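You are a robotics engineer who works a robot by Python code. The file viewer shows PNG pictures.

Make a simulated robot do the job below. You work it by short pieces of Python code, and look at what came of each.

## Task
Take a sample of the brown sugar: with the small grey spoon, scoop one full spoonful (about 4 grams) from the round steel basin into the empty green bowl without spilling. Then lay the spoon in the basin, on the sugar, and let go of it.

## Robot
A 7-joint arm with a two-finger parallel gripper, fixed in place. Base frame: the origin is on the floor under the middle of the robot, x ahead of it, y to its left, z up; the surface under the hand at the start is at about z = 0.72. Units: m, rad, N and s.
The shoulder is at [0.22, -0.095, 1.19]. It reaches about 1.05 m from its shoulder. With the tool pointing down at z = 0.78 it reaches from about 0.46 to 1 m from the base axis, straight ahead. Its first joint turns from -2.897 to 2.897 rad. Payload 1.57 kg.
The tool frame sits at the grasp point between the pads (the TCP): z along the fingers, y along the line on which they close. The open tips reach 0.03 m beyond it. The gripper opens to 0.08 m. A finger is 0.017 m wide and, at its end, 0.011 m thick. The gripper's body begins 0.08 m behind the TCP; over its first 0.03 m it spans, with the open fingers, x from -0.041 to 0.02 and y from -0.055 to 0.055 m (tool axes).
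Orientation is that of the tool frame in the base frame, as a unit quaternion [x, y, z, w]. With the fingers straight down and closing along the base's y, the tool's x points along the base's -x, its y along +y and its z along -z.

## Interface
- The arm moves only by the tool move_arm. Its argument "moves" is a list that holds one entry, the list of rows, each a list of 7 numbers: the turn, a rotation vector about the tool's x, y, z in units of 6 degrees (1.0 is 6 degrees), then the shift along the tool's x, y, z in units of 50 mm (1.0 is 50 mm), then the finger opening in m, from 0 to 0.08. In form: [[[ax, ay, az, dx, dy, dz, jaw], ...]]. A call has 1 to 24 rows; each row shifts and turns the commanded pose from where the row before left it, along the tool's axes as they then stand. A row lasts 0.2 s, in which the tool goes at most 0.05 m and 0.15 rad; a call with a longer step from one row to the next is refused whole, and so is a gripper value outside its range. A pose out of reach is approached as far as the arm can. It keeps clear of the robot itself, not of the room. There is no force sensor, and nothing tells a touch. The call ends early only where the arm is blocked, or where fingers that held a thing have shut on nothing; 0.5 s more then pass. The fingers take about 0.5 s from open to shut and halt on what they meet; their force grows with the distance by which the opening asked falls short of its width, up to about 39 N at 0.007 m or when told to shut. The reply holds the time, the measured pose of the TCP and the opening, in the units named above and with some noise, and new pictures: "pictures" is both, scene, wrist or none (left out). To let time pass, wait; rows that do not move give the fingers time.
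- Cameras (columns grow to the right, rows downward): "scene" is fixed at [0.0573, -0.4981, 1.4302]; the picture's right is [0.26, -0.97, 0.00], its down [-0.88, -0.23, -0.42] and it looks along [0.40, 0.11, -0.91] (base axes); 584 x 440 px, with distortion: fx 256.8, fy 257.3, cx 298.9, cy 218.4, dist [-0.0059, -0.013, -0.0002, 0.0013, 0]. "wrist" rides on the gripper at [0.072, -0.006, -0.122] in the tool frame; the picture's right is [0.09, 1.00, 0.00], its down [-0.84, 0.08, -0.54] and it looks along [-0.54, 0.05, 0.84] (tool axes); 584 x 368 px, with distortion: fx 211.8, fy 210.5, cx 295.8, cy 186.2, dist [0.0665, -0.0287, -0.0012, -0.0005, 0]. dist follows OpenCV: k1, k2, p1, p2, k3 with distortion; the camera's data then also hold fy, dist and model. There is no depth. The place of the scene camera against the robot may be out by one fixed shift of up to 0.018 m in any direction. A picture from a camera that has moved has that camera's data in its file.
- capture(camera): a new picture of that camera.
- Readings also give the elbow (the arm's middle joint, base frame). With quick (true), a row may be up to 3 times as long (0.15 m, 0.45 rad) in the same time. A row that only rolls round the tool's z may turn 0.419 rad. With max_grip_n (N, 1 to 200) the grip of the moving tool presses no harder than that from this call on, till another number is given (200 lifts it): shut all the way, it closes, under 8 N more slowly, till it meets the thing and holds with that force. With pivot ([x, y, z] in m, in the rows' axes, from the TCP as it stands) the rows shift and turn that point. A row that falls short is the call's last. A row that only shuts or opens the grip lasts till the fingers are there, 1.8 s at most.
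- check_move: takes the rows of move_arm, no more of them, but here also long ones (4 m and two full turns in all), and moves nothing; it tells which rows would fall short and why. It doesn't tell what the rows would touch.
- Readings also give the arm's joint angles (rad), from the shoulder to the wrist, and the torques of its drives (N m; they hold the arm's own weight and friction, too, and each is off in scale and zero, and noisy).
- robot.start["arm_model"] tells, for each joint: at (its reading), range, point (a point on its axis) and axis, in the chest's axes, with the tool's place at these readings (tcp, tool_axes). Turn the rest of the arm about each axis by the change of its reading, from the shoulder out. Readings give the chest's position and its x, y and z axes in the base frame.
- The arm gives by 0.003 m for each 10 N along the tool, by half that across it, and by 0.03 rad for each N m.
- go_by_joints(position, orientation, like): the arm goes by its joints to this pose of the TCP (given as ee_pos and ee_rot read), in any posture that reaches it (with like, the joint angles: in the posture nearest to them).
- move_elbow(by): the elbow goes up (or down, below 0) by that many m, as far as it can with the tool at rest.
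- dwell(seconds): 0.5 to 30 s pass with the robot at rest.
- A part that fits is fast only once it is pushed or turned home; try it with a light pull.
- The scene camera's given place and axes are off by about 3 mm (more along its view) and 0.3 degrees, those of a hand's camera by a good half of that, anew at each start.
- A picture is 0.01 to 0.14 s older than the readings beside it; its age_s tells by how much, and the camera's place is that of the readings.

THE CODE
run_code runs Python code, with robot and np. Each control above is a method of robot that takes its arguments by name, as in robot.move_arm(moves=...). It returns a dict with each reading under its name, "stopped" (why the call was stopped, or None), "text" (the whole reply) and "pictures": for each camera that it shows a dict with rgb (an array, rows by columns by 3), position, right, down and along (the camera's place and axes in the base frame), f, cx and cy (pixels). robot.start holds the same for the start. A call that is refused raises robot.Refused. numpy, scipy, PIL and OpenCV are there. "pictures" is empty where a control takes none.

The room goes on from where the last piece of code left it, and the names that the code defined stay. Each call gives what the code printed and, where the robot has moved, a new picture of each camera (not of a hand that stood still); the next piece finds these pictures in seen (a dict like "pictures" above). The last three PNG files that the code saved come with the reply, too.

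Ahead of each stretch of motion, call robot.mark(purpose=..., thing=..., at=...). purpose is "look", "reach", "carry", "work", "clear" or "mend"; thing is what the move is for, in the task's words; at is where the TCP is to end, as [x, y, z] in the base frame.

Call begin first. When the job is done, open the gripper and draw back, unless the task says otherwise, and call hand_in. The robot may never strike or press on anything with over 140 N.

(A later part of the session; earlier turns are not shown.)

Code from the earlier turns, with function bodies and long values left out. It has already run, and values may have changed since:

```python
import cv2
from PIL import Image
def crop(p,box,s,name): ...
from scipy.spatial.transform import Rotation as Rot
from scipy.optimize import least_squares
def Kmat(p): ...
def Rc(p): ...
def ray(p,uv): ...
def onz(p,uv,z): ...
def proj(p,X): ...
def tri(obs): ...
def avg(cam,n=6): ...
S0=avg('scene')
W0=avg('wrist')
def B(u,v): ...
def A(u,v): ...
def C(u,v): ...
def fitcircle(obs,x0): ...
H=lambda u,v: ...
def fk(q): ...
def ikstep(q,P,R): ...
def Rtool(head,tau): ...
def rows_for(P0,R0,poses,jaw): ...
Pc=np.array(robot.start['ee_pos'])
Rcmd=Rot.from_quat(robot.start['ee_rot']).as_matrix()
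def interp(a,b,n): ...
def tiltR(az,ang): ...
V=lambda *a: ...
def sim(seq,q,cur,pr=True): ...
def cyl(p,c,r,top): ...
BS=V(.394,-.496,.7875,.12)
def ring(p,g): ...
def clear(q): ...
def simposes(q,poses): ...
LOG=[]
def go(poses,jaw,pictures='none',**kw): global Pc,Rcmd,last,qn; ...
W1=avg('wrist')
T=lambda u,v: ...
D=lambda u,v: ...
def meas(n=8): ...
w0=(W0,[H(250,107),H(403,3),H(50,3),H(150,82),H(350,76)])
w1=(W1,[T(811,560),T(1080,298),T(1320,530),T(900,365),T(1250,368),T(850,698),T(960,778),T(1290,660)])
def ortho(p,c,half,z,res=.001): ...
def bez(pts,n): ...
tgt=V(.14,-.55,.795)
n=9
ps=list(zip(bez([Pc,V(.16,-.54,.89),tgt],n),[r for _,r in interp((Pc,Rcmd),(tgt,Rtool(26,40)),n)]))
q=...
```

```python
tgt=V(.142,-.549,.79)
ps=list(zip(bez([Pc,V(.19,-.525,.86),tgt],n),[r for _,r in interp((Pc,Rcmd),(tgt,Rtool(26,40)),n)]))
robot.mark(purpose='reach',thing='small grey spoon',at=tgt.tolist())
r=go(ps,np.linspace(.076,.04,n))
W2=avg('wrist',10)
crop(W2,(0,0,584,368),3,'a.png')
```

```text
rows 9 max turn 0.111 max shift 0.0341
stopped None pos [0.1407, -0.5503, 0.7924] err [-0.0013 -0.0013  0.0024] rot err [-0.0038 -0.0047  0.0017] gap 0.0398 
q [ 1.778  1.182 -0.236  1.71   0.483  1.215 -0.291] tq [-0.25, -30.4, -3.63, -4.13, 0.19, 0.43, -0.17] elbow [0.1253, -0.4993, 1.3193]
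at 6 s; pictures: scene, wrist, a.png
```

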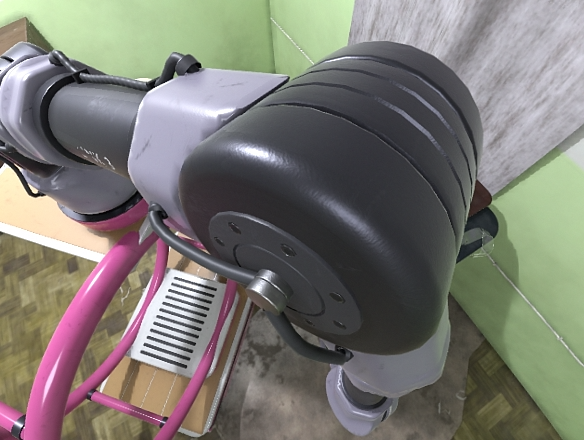

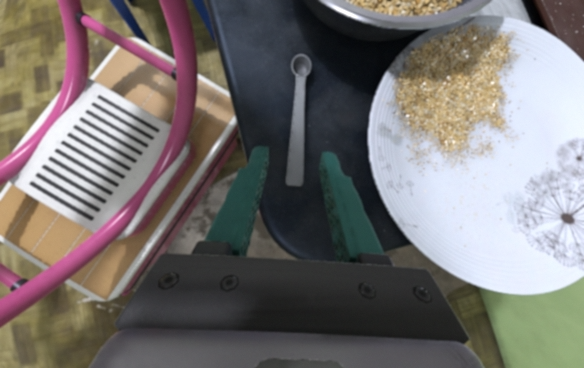

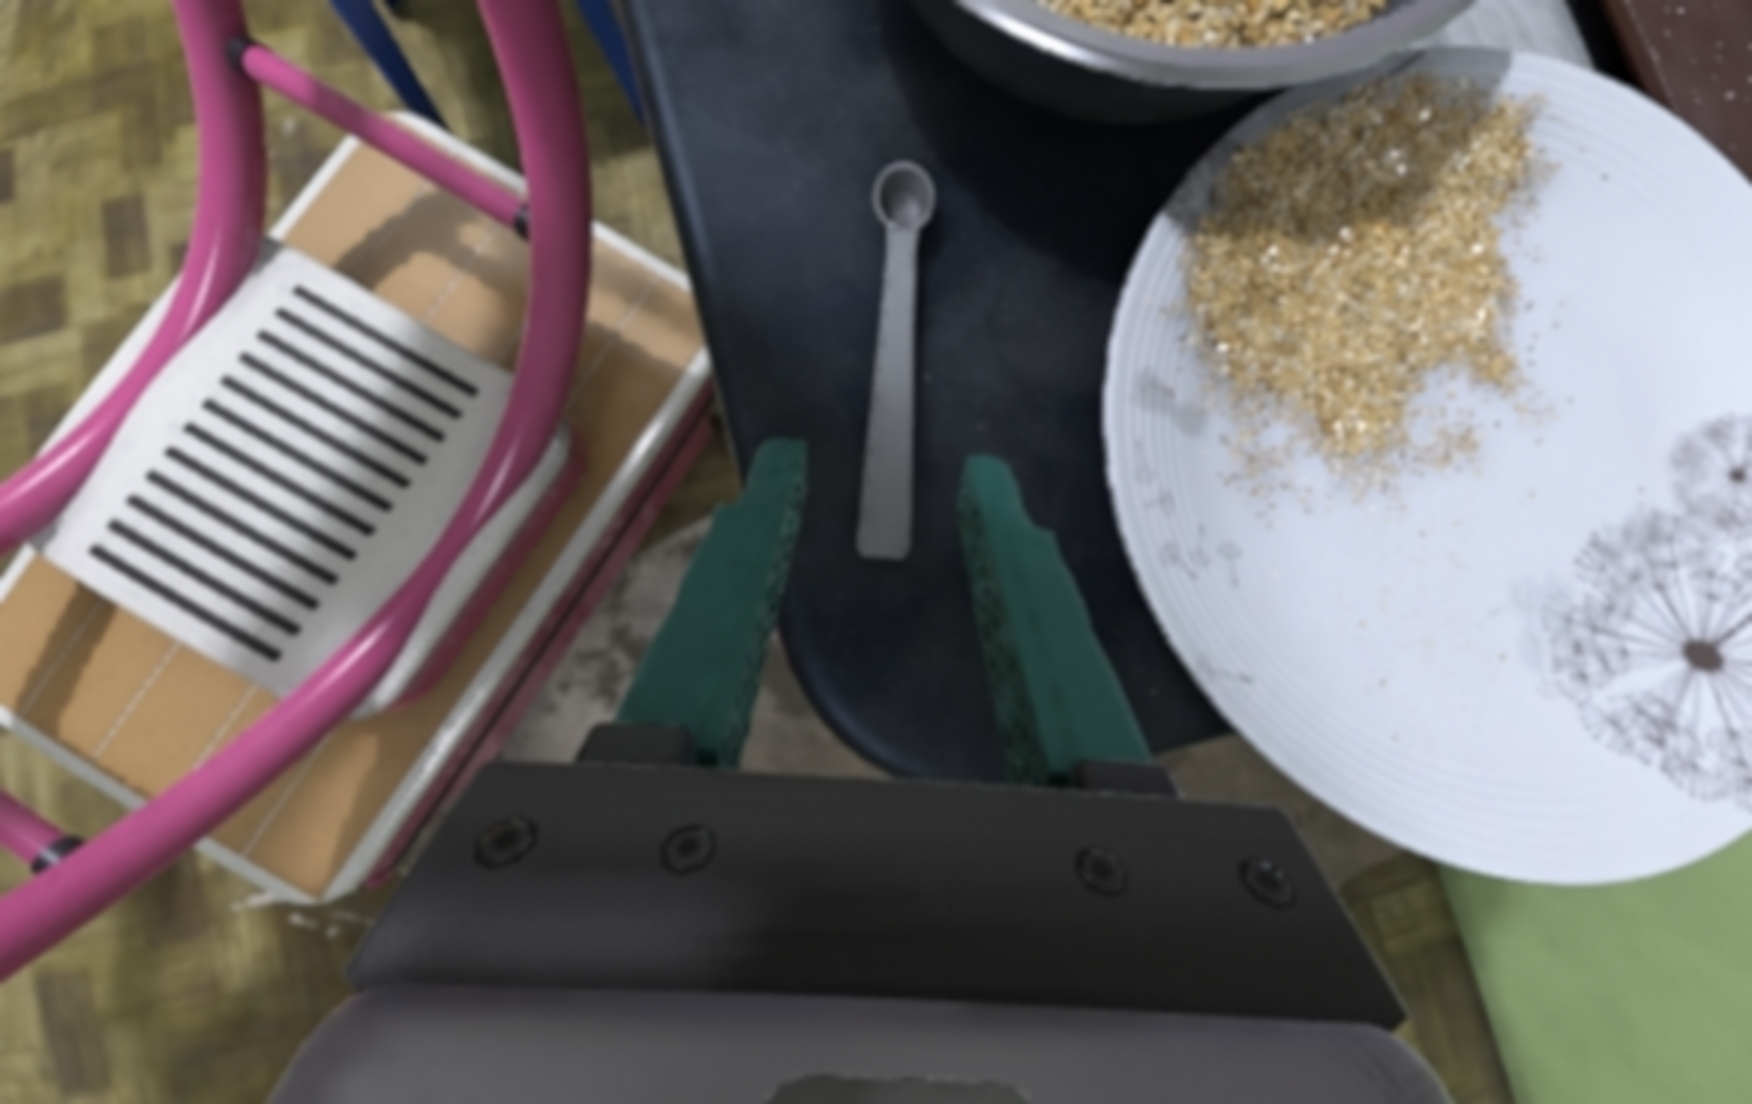

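```python
print('bowl',tri([(W2,T(904,196)),(W1,T(780,557))]),tri([(S0,D(318,243)),(W2,T(904,196)),(W1,T(780,557))]))
for z in(.715,.72,.73):print(onz(W2,[T(857,557),T(909,559),T(887,235),T(918,236),T(872,196),T(936,196),T(904,160)],z))
print(W2['position'],W2['along'])
crop(W2,(240,40,360,200),9,'a.png');crop(W1,(210,165,280,225),14,'b.png')
Rm=Rot.from_quat(last['ee_rot']).as_matrix();Pm=np.array(last['ee_pos'])
print(proj(W2,[Pm+Rm@V(x,y,.03) for x in(.0085,-.0085) for y in(-.02,.02)]),T(806,440),T(966,455))
print(Rm.T@(W2['position']-Pm),Rm.T@Rc(W2))
```

```text
bowl (array([ 0.2528, -0.4935,  0.7308]), [array([-0.4,  0. ]), array([0.1, 0.2])]) (array([ 0.2542, -0.4922,  0.7315]), [array([0.6, 1.1]), array([-0.8, -2.3]), array([ 0.9, -0.6])])
[[ 0.1411 -0.5416  0.715 ]
 [ 0.1496 -0.5573  0.715 ]
 [ 0.2478 -0.4915  0.715 ]
 [ 0.2535 -0.5011  0.715 ]
 [ 0.2577 -0.4795  0.715 ]
 [ 0.2703 -0.499   0.715 ]
 [ 0.2759 -0.4823  0.715 ]]
[[ 0.1405 -0.5419  0.72  ]
 [ 0.1488 -0.5572  0.72  ]
 [ 0.2447 -0.4929  0.72  ]
 [ 0.2503 -0.5023  0.72  ]
 [ 0.2544 -0.4812  0.72  ]
 [ 0.2667 -0.5003  0.72  ]
 [ 0.2722 -0.4839  0.72  ]]
[[ 0.1394 -0.5424  0.73  ]
 [ 0.1472 -0.557   0.73  ]
 [ 0.2386 -0.4957  0.73  ]
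 [ 0.2439 -0.5047  0.73  ]
 [ 0.2478 -0.4846  0.73  ]
 [ 0.2595 -0.5028  0.73  ]
 [ 0.2648 -0.4872  0.73  ]]
[ 0.1157 -0.5529  0.9305] [ 0.1384  0.0074 -0.9904]
[[272.4053 145.7116]
 [325.0071 150.27  ]
 [271.7675 165.7196]
 [321.4514 169.7911]] (268.3333333333333, 146.33333333333334) (321.6666666666667, 151.33333333333334)
[ 0.071  -0.0079 -0.1208] [[ 0.0917 -0.8359 -0.5412]
 [ 0.9958  0.0777  0.0488]
 [ 0.0012 -0.5434  0.8395]]
at 6 s; pictures: a.png, b.png
```

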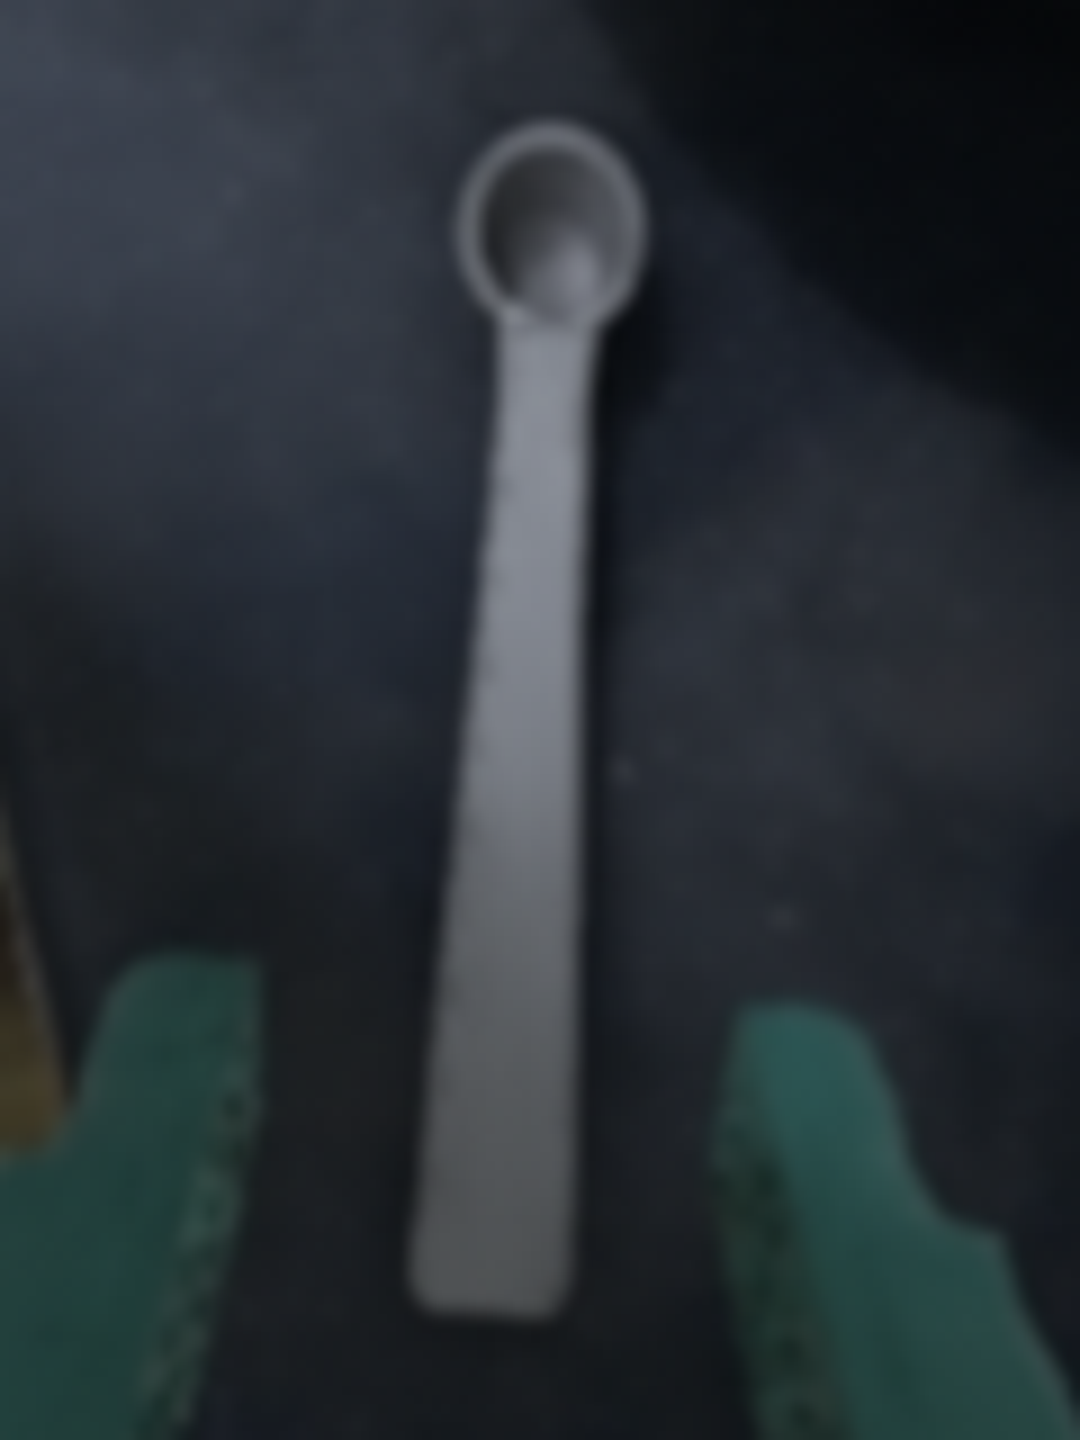

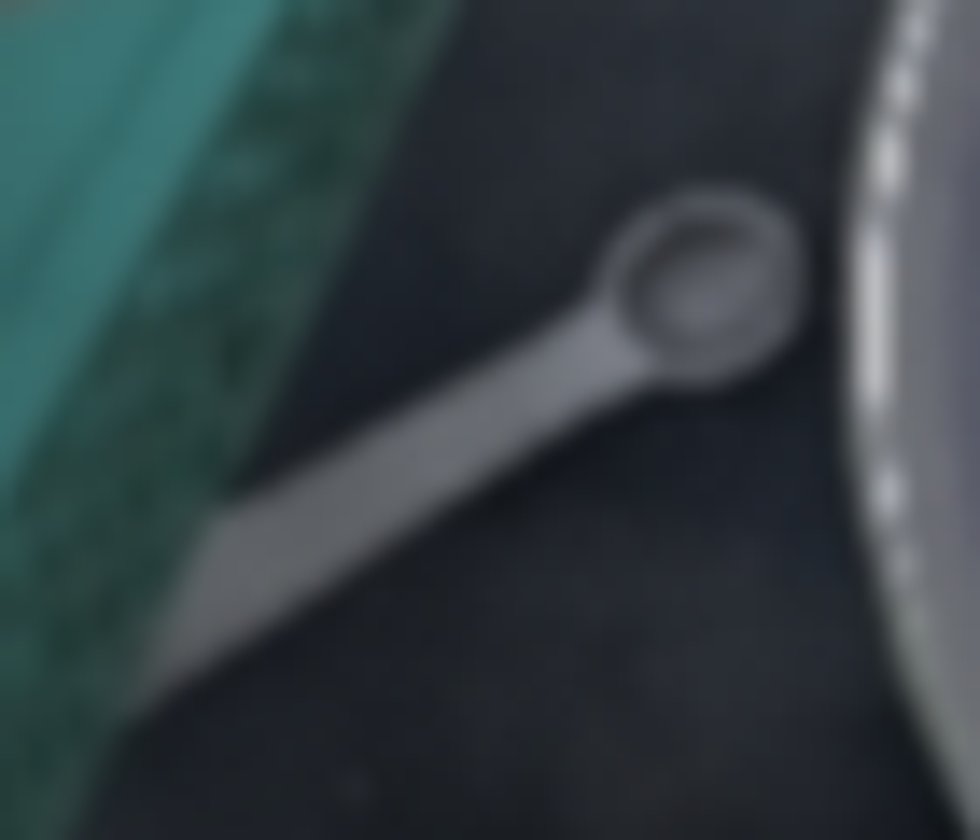

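```python
g=W2['rgb'].astype(float)
crop(np.clip((g-10)*4,0,255).astype(np.uint8),(230,20,380,200),7,'a.png')
for r_,W in((robot.start,W0),(LOG[0],W1),(LOG[1],W2)):
    Rm=Rot.from_quat(r_['ee_rot']).as_matrix();print(Rm.T@(W['position']-r_['ee_pos']),Rot.from_matrix(Rm.T@Rc(W)).as_rotvec())
print(np.array([robot.capture(camera='wrist')['pictures']['wrist']['position'] for i in range(5)]))
ims=[ortho(p,V(.25,-.52),.15,.72,.0005) for p in (S0,W1,W2)]
Image.fromarray(np.clip(np.hstack(ims).astype(float)**.6*10,0,255).astype(np.uint8)).save('b.png')
crop(W1,(195,135,395,235),8,'c.png')
```

```text
[ 0.0714 -0.0077 -0.1226] [-0.4637 -0.4242  1.4358]
[ 0.0712 -0.0082 -0.1206] [-0.4618 -0.4221  1.4361]
[ 0.071  -0.0079 -0.1208] [-0.4638 -0.4248  1.4346]
[[ 0.1157 -0.5529  0.9305]
 [ 0.1157 -0.5529  0.9305]
 [ 0.1157 -0.5529  0.9305]
 [ 0.1157 -0.5529  0.9305]
 [ 0.1157 -0.5529  0.9305]]
at 6 s; pictures: a.png, b.png, c.png
```

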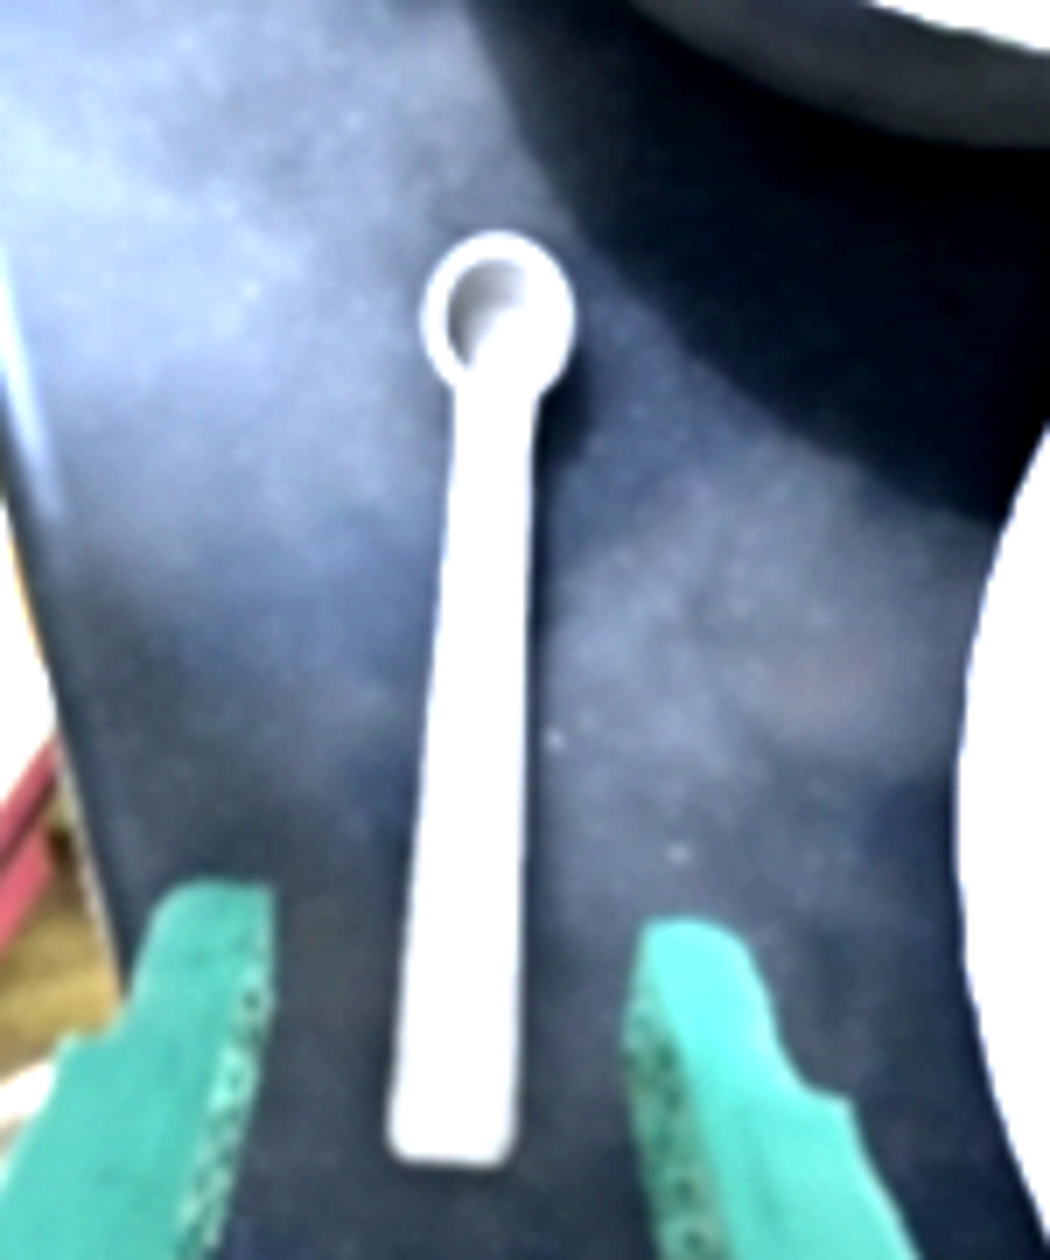

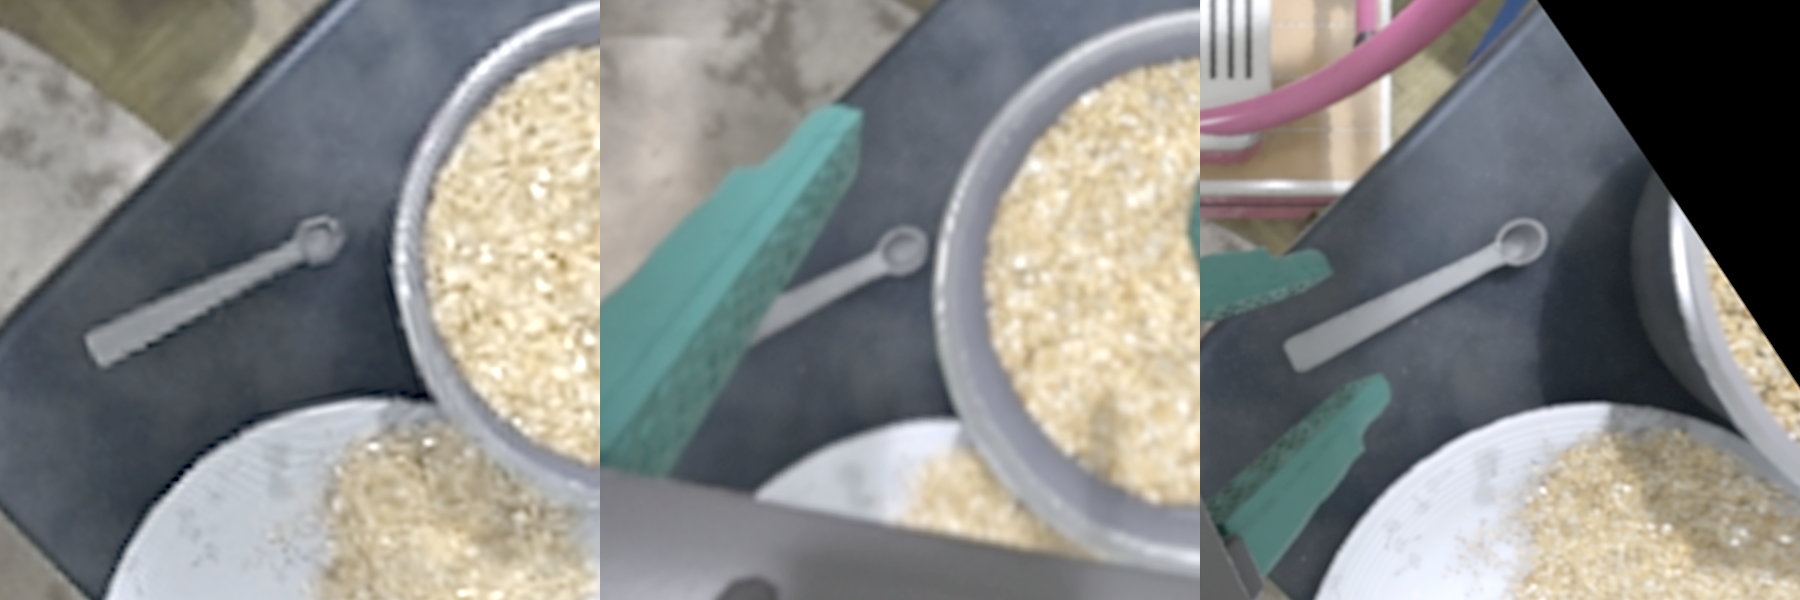

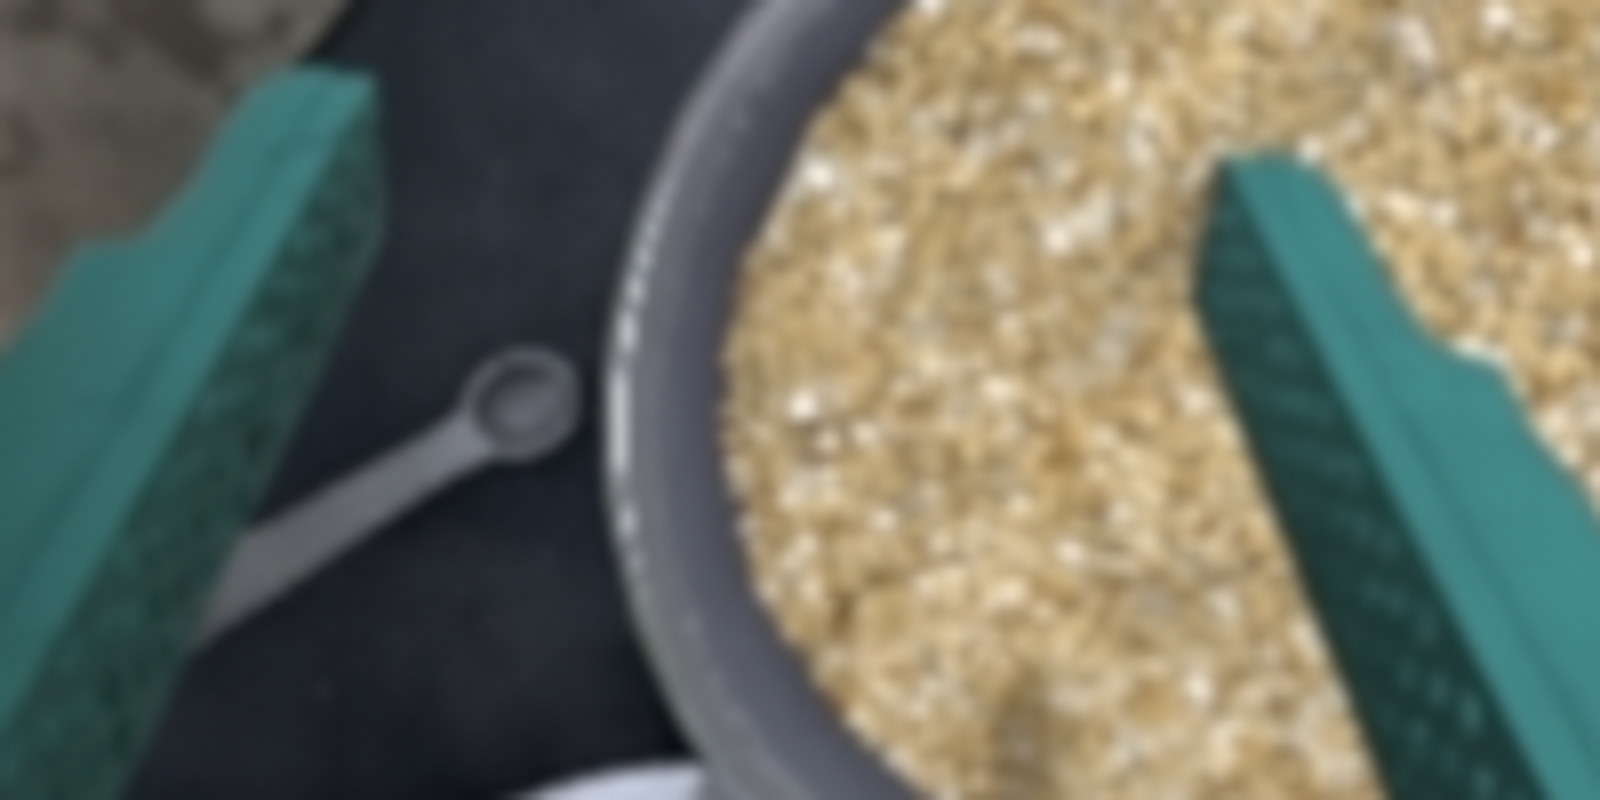

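```python
E=lambda u,v:(195+(u+.5)/8-.5,135+(v+.5)/8-.5)
F=lambda u,v:(240+(u+.5)/9-.5,40+(v+.5)/9-.5)
print('speck',tri([(W1,E(322,685)),(W2,F(622,770))]))
Rtc=Rot.from_rotvec([-0.4631,-0.4237,1.4355]).as_matrix()
cmds=[(np.array(robot.start['ee_pos']),Rot.from_quat(robot.start['ee_rot']).as_matrix()),(V(.31,-.45,.93),Rtool(80,20)),(Pc,Rcmd)]
for off in (V(.072,-.006,-.122),V(.0712,-.0079,-.1213)):
  for W,(p,r) in zip((W0,W1,W2),cmds):
    R=Rc(W)@Rtc.T;P=W['position']-R@off;print(P,P-p,Rot.from_matrix(R@r.T).as_rotvec())
print(robot.start['text']);print(last['text'])
```

```text
speck (array([ 0.2031, -0.5389,  0.7406]), [array([-3. , -3.6]), array([ 8.1, -0.7])])
[ 0.5585 -0.2892  0.9637] [ 0.0007 -0.0017  0.0006] [ 0.0002 -0.0007 -0.0004]
[ 0.3089 -0.448   0.9308] [-0.0011  0.002   0.0008] [-0.0017 -0.001  -0.    ]
[ 0.1397 -0.5487  0.7908] [-0.0023  0.0003  0.0008] [-0.0044 -0.0036  0.0024]
[ 0.5577 -0.2873  0.9644] [-0.0001  0.0002  0.0013] [ 0.0002 -0.0007 -0.0004]
[ 0.3109 -0.4478  0.9317] [0.0009 0.0022 0.0017] [-0.0017 -0.001  -0.    ]
[ 0.1407 -0.5503  0.7919] [-0.0013 -0.0013  0.0019] [-0.0044 -0.0036  0.0024]
time_s: 0.0
ee_pos: [0.5578, -0.2875, 0.9631]
ee_rot: [-0.001, 1.0, 0.001, -0.001]
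finger_gap: 0.0801
joint angles: [0.541, 0.506, 0.028, 2.363, -0.131, 0.314, -0.548]
joint torques: [-0.28, -19.89, -1.07, -3.98, 0.15, -0.06, -0.05]
elbow: [0.4335, -0.2232, 1.5497]
chest position: [0.2209, -0.0004, 1.1891]
chest axes: [[1.0, 0.0004, -0.0009], [-0.0004, 1.0, 0.001], [0.0009, -0.001, 1.0]]
time_s: 6.1
ee_pos: [0.1407, -0.5503, 0.7924]
ee_rot: [0.915, 0.213, 0.335, -0.075]
finger_gap: 0.0398
joint angles: [1.778, 1.182, -0.236, 1.71, 0.483, 1.215, -0.291]
joint torques: [-0.25, -30.4, -3.63, -4.13, 0.19, 0.43, -0.17]
elbow: [0.1253, -0.4993, 1.3193]
joints allow a turn about the tool's z of: [4.538, -3.84]
chest position: [0.2209, -0.0023, 1.1897]
chest axes: [[1.0, 0.0002, -0.0005], [-0.0002, 1.0, 0.0019], [0.0005, -0.0019, 1.0]]
at 6 s; pictures: none, as the robot has not moved
```

```python
OFF=V(.0712,-.0079,-.1213)
def camtool(x):
    R=Rot.from_rotvec(x[3:]).as_matrix()@Rtc
    return dict(W2,position=x[:3],right=R[:,0],down=R[:,1],along=R[:,2])
tips=[(V(.0085,-.04,.03),E(374,72)),(V(.0085,.04,.03),E(1217,156)),(V(.0085,-.02,.03),F(262,958)),(V(.0085,.02,.03),F(740,1002))]
def res(x):
    c=camtool(x);return np.r_[np.concatenate([proj(c,X)[0]-uv for X,uv in tips])/.6,(x[:3]-OFF)/.002,x[3:]/.003]
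s=least_squares(res,np.r_[OFF,0,0,0]);print(s.x,s.fun);CAL=s.x
def toolpose(W):
    R=Rot.from_matrix(Rc(W)@Rtc.T).as_matrix();return W['position']-R@OFF,R
def fix(W):
    P,R=toolpose(W);c=camtool(CAL);r=R@Rc(c)
    return dict(W,position=P+R@CAL[:3],right=r[:,0],down=r[:,1],along=r[:,2])
w0_,w1_,w2_=fix(W0),fix(W1),fix(W2)
print('speck2',tri([(w1_,E(322,685)),(w2_,F(783,916))]))
print('bowl',tri([(w1_,E(521,404)),(w2_,F(551,228))]))
print('tip',tri([(w1_,E(572,372)),(w2_,F(556,120))]))
print('napkin',tri([(w0_,(176,145)),(w1_,T(1500,486))]),tri([(w0_,(194,95)),(w1_,T(1344,416))]))
def bp(im,s1,s2):
    g=np.log(im.astype(np.float32).mean(2)+10);return cv2.GaussianBlur(g,(0,0),s1)-cv2.GaussianBlur(g,(0,0),s2)
def sweep(a,b,c,half,zs,s1=1.5,s2=6,res=.001):
    o=[]
    for z in zs:
        x=bp(ortho(a,c,half,z,res),s1,s2);y=bp(ortho(b,c,half,z,res),s1,s2)
        o.append(np.corrcoef(x.ravel(),y.ravel())[0,1])
    i=np.nanargmax(o);return round(zs[i],4),round(o[i],2)
zs=np.arange(.70,.74,.0005)
for c in [(.255,-.45),(.24,-.54),(.27,-.43),(.22,-.545)]:print(c,sweep(w1_,w2_,c,.018,zs))
for c in [(.44,-.32),(.47,-.36),(.42,-.28),(.52,-.39)]:print(c,sweep(w1_,w0_,c,.03,zs))
print(onz(w2_,[F(408,1310),F(572,1318)],.722),onz(w2_,[F(498,360),F(596,364)],.729))
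```

```text
[ 0.0715 -0.0053 -0.1206 -0.0003  0.0002 -0.0021] [ 0.4612  0.5443  0.8103 -1.4752 -0.1021  0.6429 -0.8987  0.2086  0.1609  1.2924  0.3331 -0.1111  0.0679 -0.7074]
speck2 (array([ 0.204 , -0.5558,  0.7176]), [array([0.5, 0.9]), array([-1.7, -0. ])])
bowl (array([ 0.256 , -0.4941,  0.7281]), [array([0.4, 0.5]), array([-1.,  0.])])
tip (array([ 0.2672, -0.4883,  0.7285]), [array([0.4, 0.5]), array([-1.,  0.])])
napkin (array([ 0.6542, -0.4932,  0.7176]), [array([-0.2,  0.1]), array([-0.2, -0.2])]) (array([ 0.565 , -0.4466,  0.7186]), [array([-0.2,  0.1]), array([-0.1, -0.1])])
(0.255, -0.45) (np.float64(0.717), np.float64(0.7))
(0.24, -0.54) (np.float64(0.717), np.float64(0.83))
(0.27, -0.43) (np.float64(0.7175), np.float64(0.59))
(0.22, -0.545) (np.float64(0.717), np.float64(0.92))
(0.44, -0.32) (np.float64(0.716), np.float64(0.05))
(0.47, -0.36) (np.float64(0.738), np.float64(0.0))
(0.42, -0.28) (np.float64(0.709), np.float64(0.02))
(0.52, -0.39) (np.float64(0.717), np.float64(0.48))
[[ 0.1421 -0.5438  0.722 ]
 [ 0.1506 -0.5598  0.722 ]] [[ 0.2392 -0.4981  0.729 ]
 [ 0.2448 -0.5076  0.729 ]]
at 6 s; pictures: none, as the robot has not moved
```

```python
def sync(W):
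    global Pc,Rcmd
    P,R=toolpose(W);print('sync',P,P-Pc,Rot.from_matrix(R@Rcmd.T).as_rotvec());Pc,Rcmd=P,R
sync(W2)
hv=lambda a:V(np.cos(np.radians(a)),np.sin(np.radians(a)),0)
HD=27.4
Rg=Rtool(HD,40)
corner=V(.1464,-.5518,.718)+.039*hv(HD)
Pg=corner-Rg@V(-.0085,0,.03);print(Pg)
ps=[(Pc+(Pg-Pc)*t,Rg) for t in(.35,.68,.9,1)]
robot.mark(purpose='reach',thing='small grey spoon',at=Pg.tolist())
r=go(ps,[.036,.032,.032,.032])
W3=avg('wrist',10);w3_=fix(W3);print(toolpose(W3)[0])
crop(W3,(200,10,400,230),6,'a.png')
for c in [(.204,-.556),(.22,-.545),(.2,-.49),(.22,-.48)]:print(c,sweep(w3_,w2_,c,.012,zs))
```

```text
sync [ 0.1407 -0.5503  0.7919] [-0.0013 -0.0013  0.0019] [-0.0044 -0.0036  0.0024]
[ 0.1697 -0.5397  0.7464]
rows 4 max turn 0.023 max shift 0.0192
stopped None pos [0.1693, -0.5395, 0.7485] err [-0.0004  0.0002  0.0021] rot err [ 0.0061 -0.0018 -0.0036] gap 0.0316 
q [ 1.747  1.258 -0.208  1.7    0.552  1.14  -0.291] tq [-0.64, -27.86, -1.61, -2.8, 0.45, 0.0, -0.12] elbow [0.139, -0.5129, 1.2844]
[ 0.1704 -0.5412  0.7494]
(0.204, -0.556) (np.float64(0.7305), np.float64(0.39))
(0.22, -0.545) (np.float64(0.7235), np.float64(0.82))
(0.2, -0.49) (np.float64(0.72), np.float64(0.94))
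(0.22, -0.48) (np.float64(0.708), np.float64(0.95))
at 7 s; pictures: scene, wrist, a.png
```

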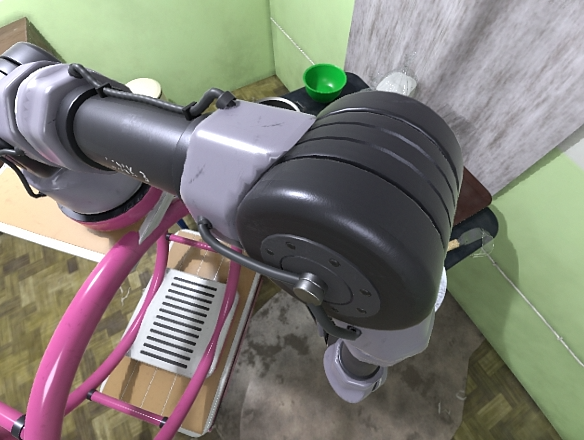

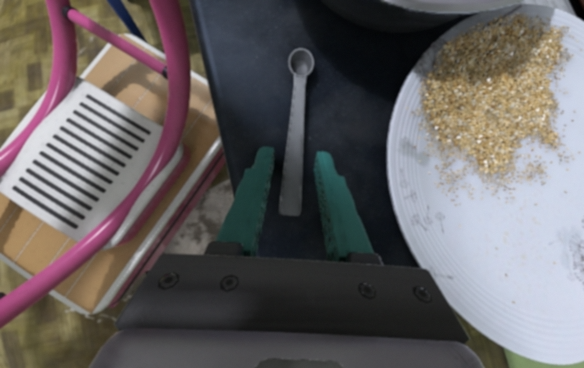

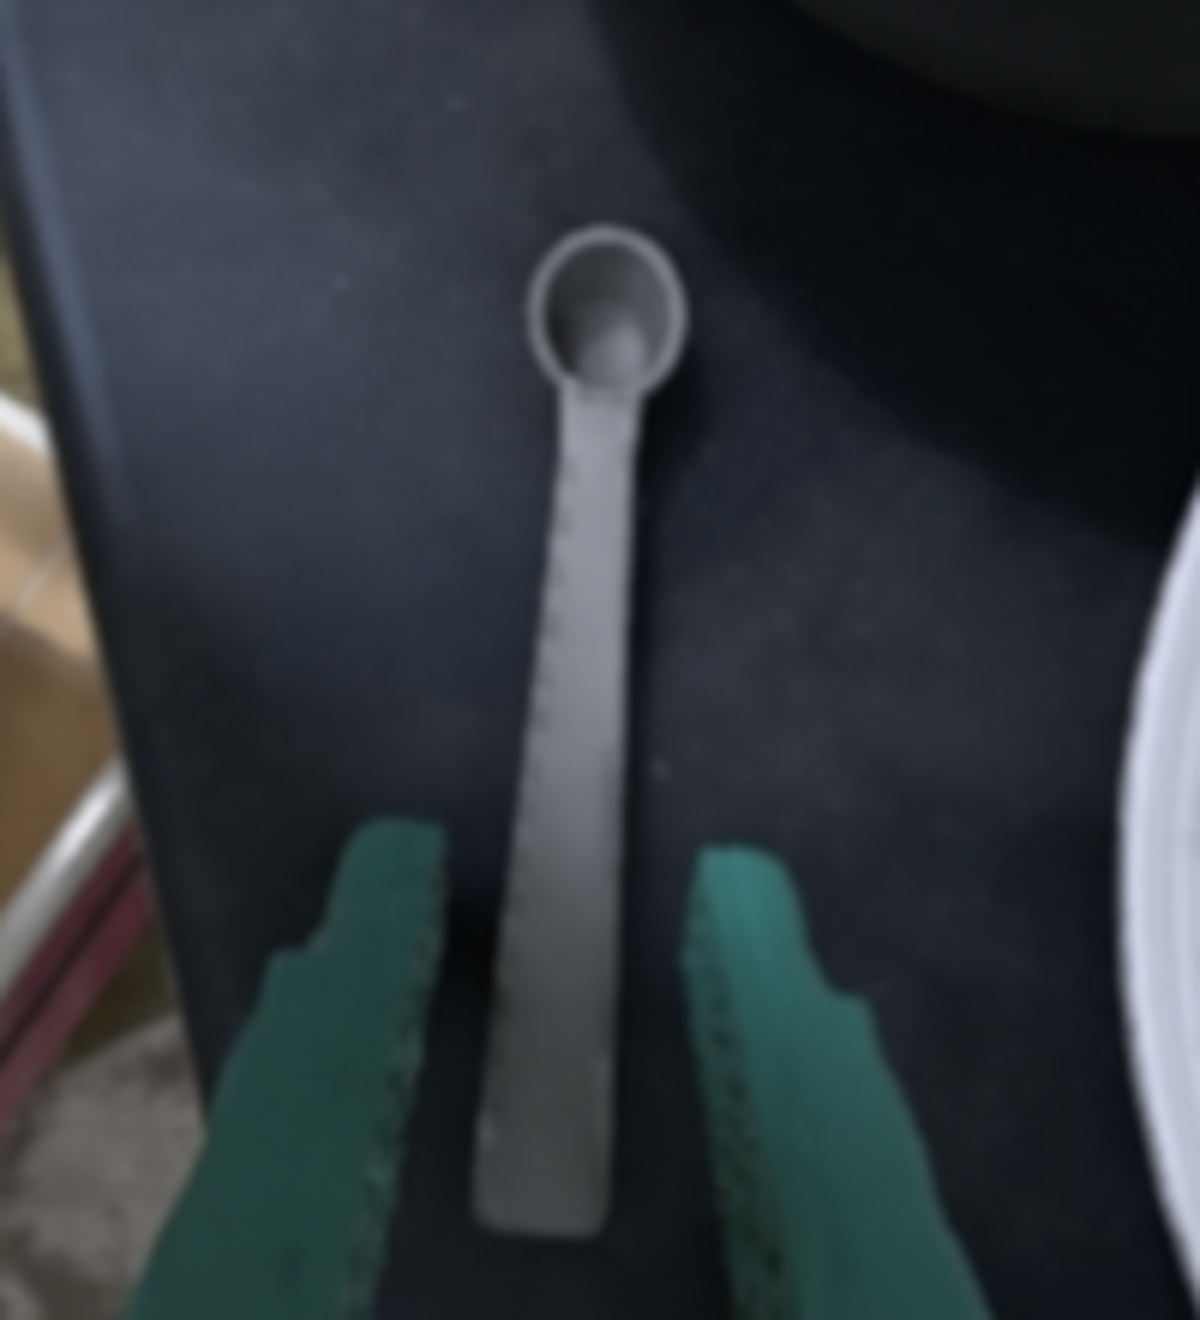

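```python
G=lambda u,v:(200+(u+.5)/6-.5,10+(v+.5)/6-.5)
p,r,pts,axs=fk(qn);tip=p+r@V(-.0085,0,.03)
print('drive torque change per N up',-np.cross(axs,tip-pts)[:,2])
print(np.array(LOG[2]['joint torques'])-LOG[1]['joint torques'],np.array(LOG[2]['joint angles'])-LOG[1]['joint angles'])
print(last['text'])
print('end',tri([(w2_,F(408,1310)),(w3_,G(470,1230))]),tri([(w2_,F(572,1318)),(w3_,G(607,1240))]))
print('bowl',tri([(w2_,F(551,228)),(w3_,G(607,316))]),tri([(w1_,E(521,404)),(w3_,G(607,316))]))
print('speck',onz(w2_,F(622,770),.717),onz(w3_,G(660,770),.717))
print(onz(w3_,[G(470,1230),G(607,1240)],.722),onz(w3_,G(607,316),.728))
for c in [(.255,-.45),(.24,-.54),(.27,-.43),(.22,-.545)]:print(c,sweep(w1_,w3_,c,.018,zs))
crop(np.clip((W3['rgb'].astype(float)-5)*5,0,255).astype(np.uint8),(235,120,365,230),9,'a.png')
```

```text
drive torque change per N up [ 0.      0.4381 -0.0355  0.0092 -0.0026 -0.1308 -0.    ]
[-0.39  2.54  2.02  1.33  0.26 -0.43  0.05] [-0.031  0.076  0.028 -0.01   0.069 -0.075  0.   ]
time_s: 7.3
ee_pos: [0.1693, -0.5395, 0.7485]
ee_rot: [0.913, 0.22, 0.334, -0.083]
finger_gap: 0.0316
joint angles: [1.747, 1.258, -0.208, 1.7, 0.552, 1.14, -0.291]
joint torques: [-0.64, -27.86, -1.61, -2.8, 0.45, 0.0, -0.12]
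elbow: [0.139, -0.5129, 1.2844]
joints allow a turn about the tool's z of: [4.363, -4.014]
chest position: [0.2207, -0.0022, 1.1897]
chest axes: [[1.0, 0.0, -0.0004], [0.0, 1.0, 0.0018], [0.0004, -0.0018, 1.0]]
end (array([ 0.1437, -0.5436,  0.7098]), [array([0.5, 0.1]), array([-0.7, -0.2])]) (array([ 0.1523, -0.5604,  0.713 ]), [array([0.5, 0.1]), array([-0.6, -0.1])])
bowl (array([ 0.2748, -0.4875,  0.7028]), [array([ 0.3, -0.6]), array([-0.4,  0.7])]) (array([ 0.2565, -0.4945,  0.729 ]), [array([0.6, 0.8]), array([-2.1,  0.1])])
speck [ 0.2106 -0.5324  0.717 ] [ 0.2122 -0.5331  0.717 ]
[[ 0.1441 -0.5444  0.722 ]
 [ 0.1522 -0.5602  0.722 ]] [ 0.2582 -0.4956  0.728 ]
(0.255, -0.45) (np.float64(0.719), np.float64(0.53))
(0.24, -0.54) (np.float64(0.717), np.float64(0.74))
(0.27, -0.43) (np.float64(0.7245), np.float64(0.31))
(0.22, -0.545) (np.float64(0.7225), np.float64(0.71))
at 7 s; pictures: a.png
```

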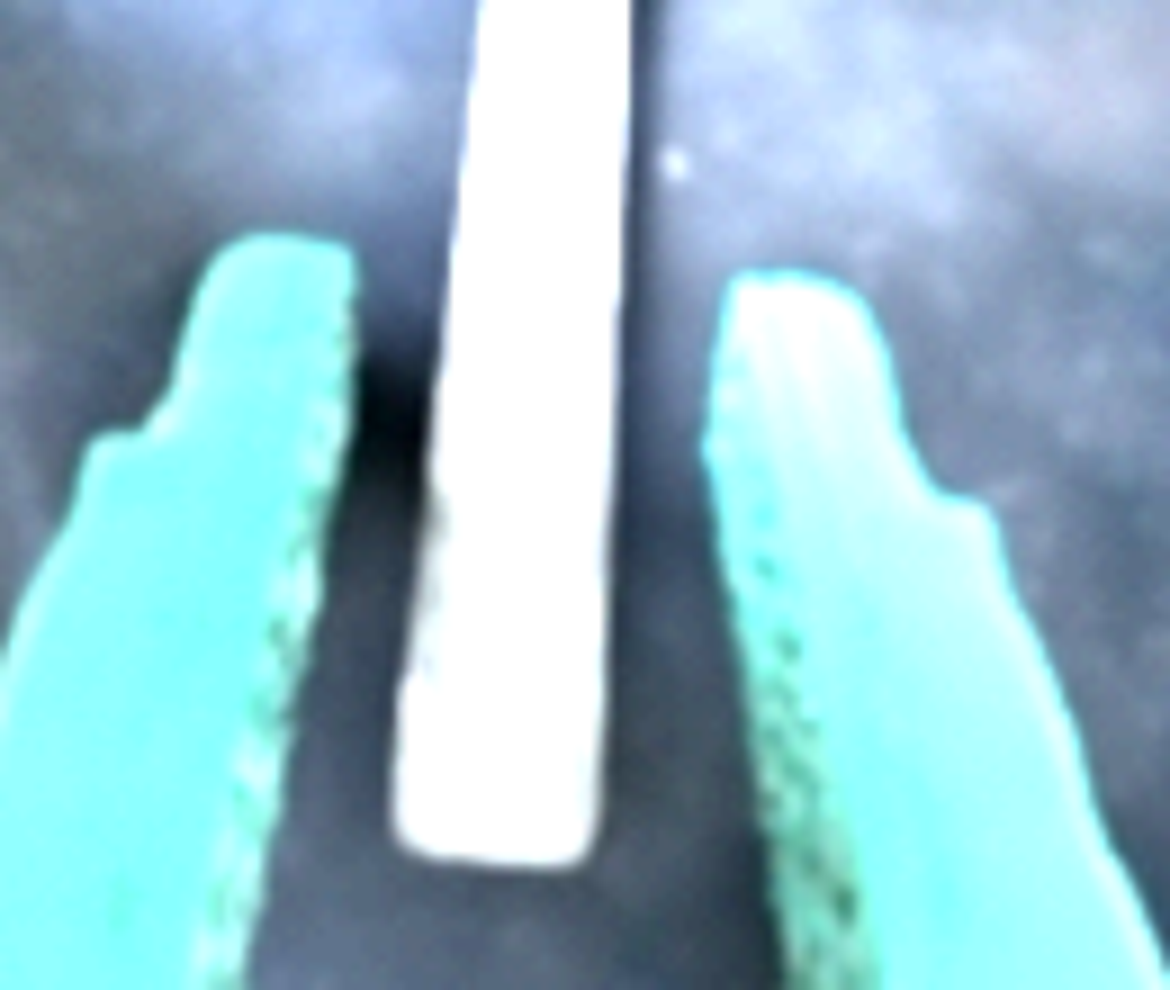

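```python
robot.mark(purpose='reach',thing='small grey spoon',at=[.1695,-.5397,.747])
r=go([(Pc+V(0,0,-.0015),Rg)],[.024])
W4=avg('wrist',8);print(toolpose(W4)[0])
crop(W4,(200,10,400,230),6,'a.png')
```

```text
rows 1 max turn 0.0 max shift 0.0015
stopped None pos [0.1702, -0.5409, 0.7465] err [ 0.0005 -0.0012  0.0016] rot err [ 0.0031 -0.0025 -0.0068] gap 0.0246 
q [ 1.747  1.258 -0.206  1.7    0.555  1.14  -0.291] tq [-1.18, -24.58, -1.55, -1.98, -0.15, -0.24, -0.11] elbow [0.139, -0.5129, 1.2844]
[ 0.1701 -0.5411  0.748 ]
at 8 s; pictures: scene, wrist, a.png
```

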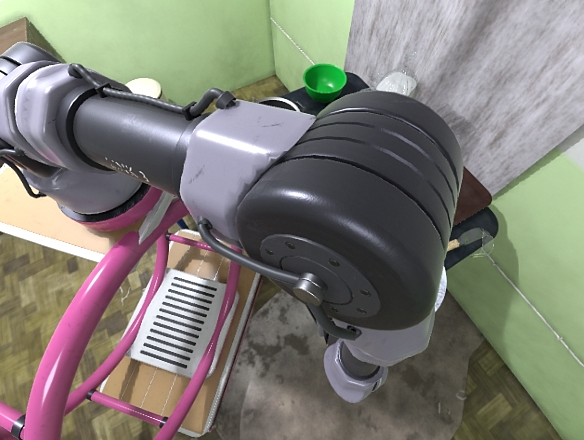

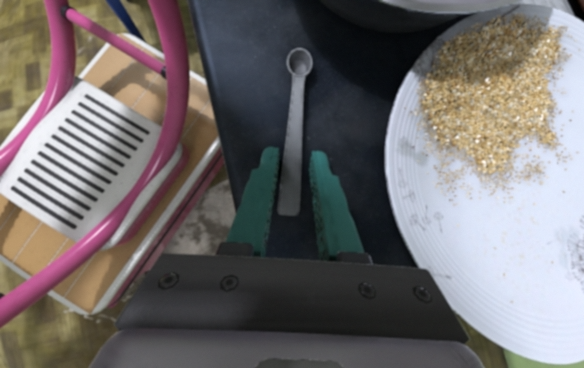

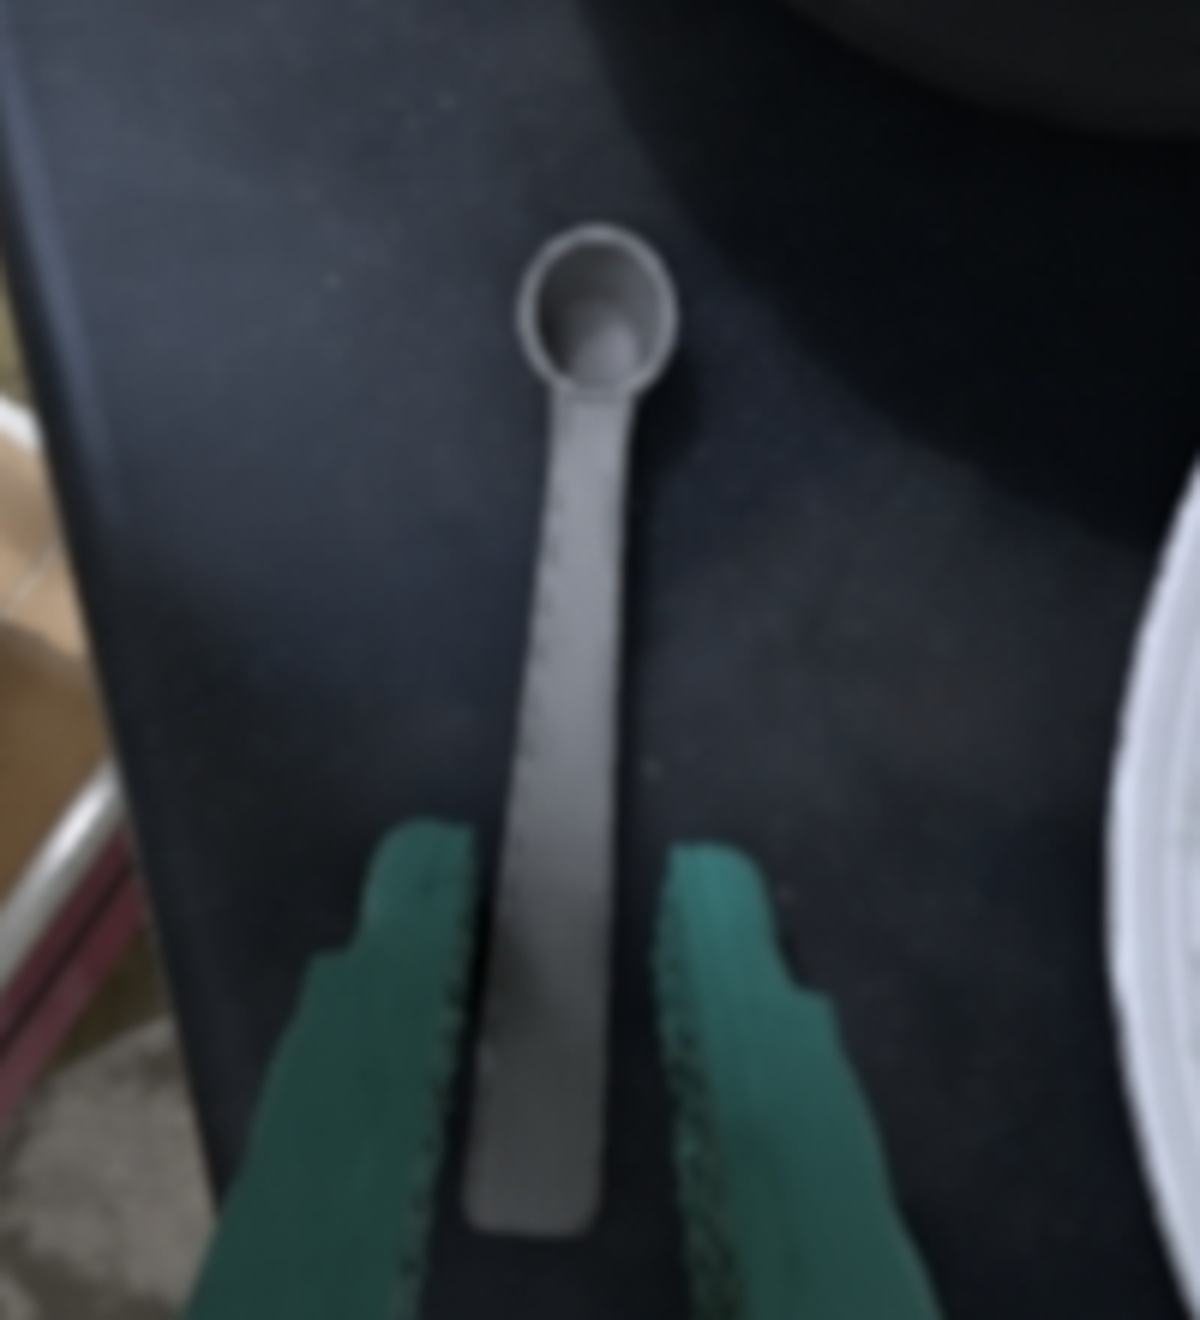

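```python
robot.mark(purpose='reach',thing='small grey spoon',at=[.1697,-.5397,.7476])
P=Pc+V(0,0,.0027)
r=go([(P,Rg),(P,Rg)],[.02,0.0],max_grip_n=32)
W5=avg('wrist',8);print(toolpose(W5)[0])
crop(W5,(200,10,400,230),6,'a.png')
```

```text
rows 2 max turn 0.0 max shift 0.0027
stopped None pos [0.1698, -0.5392, 0.7489] err [0.0001 0.0005 0.0013] rot err [-0.0027  0.0045 -0.0018] gap 0.0141 
q [ 1.744  1.257 -0.208  1.705  0.557  1.131 -0.291] tq [-1.7, -28.47, -2.26, -1.95, -0.02, 0.08, 0.0] elbow [0.1391, -0.5094, 1.2843]
[ 0.1704 -0.5414  0.7479]
at 9 s; pictures: scene, wrist, a.png
```

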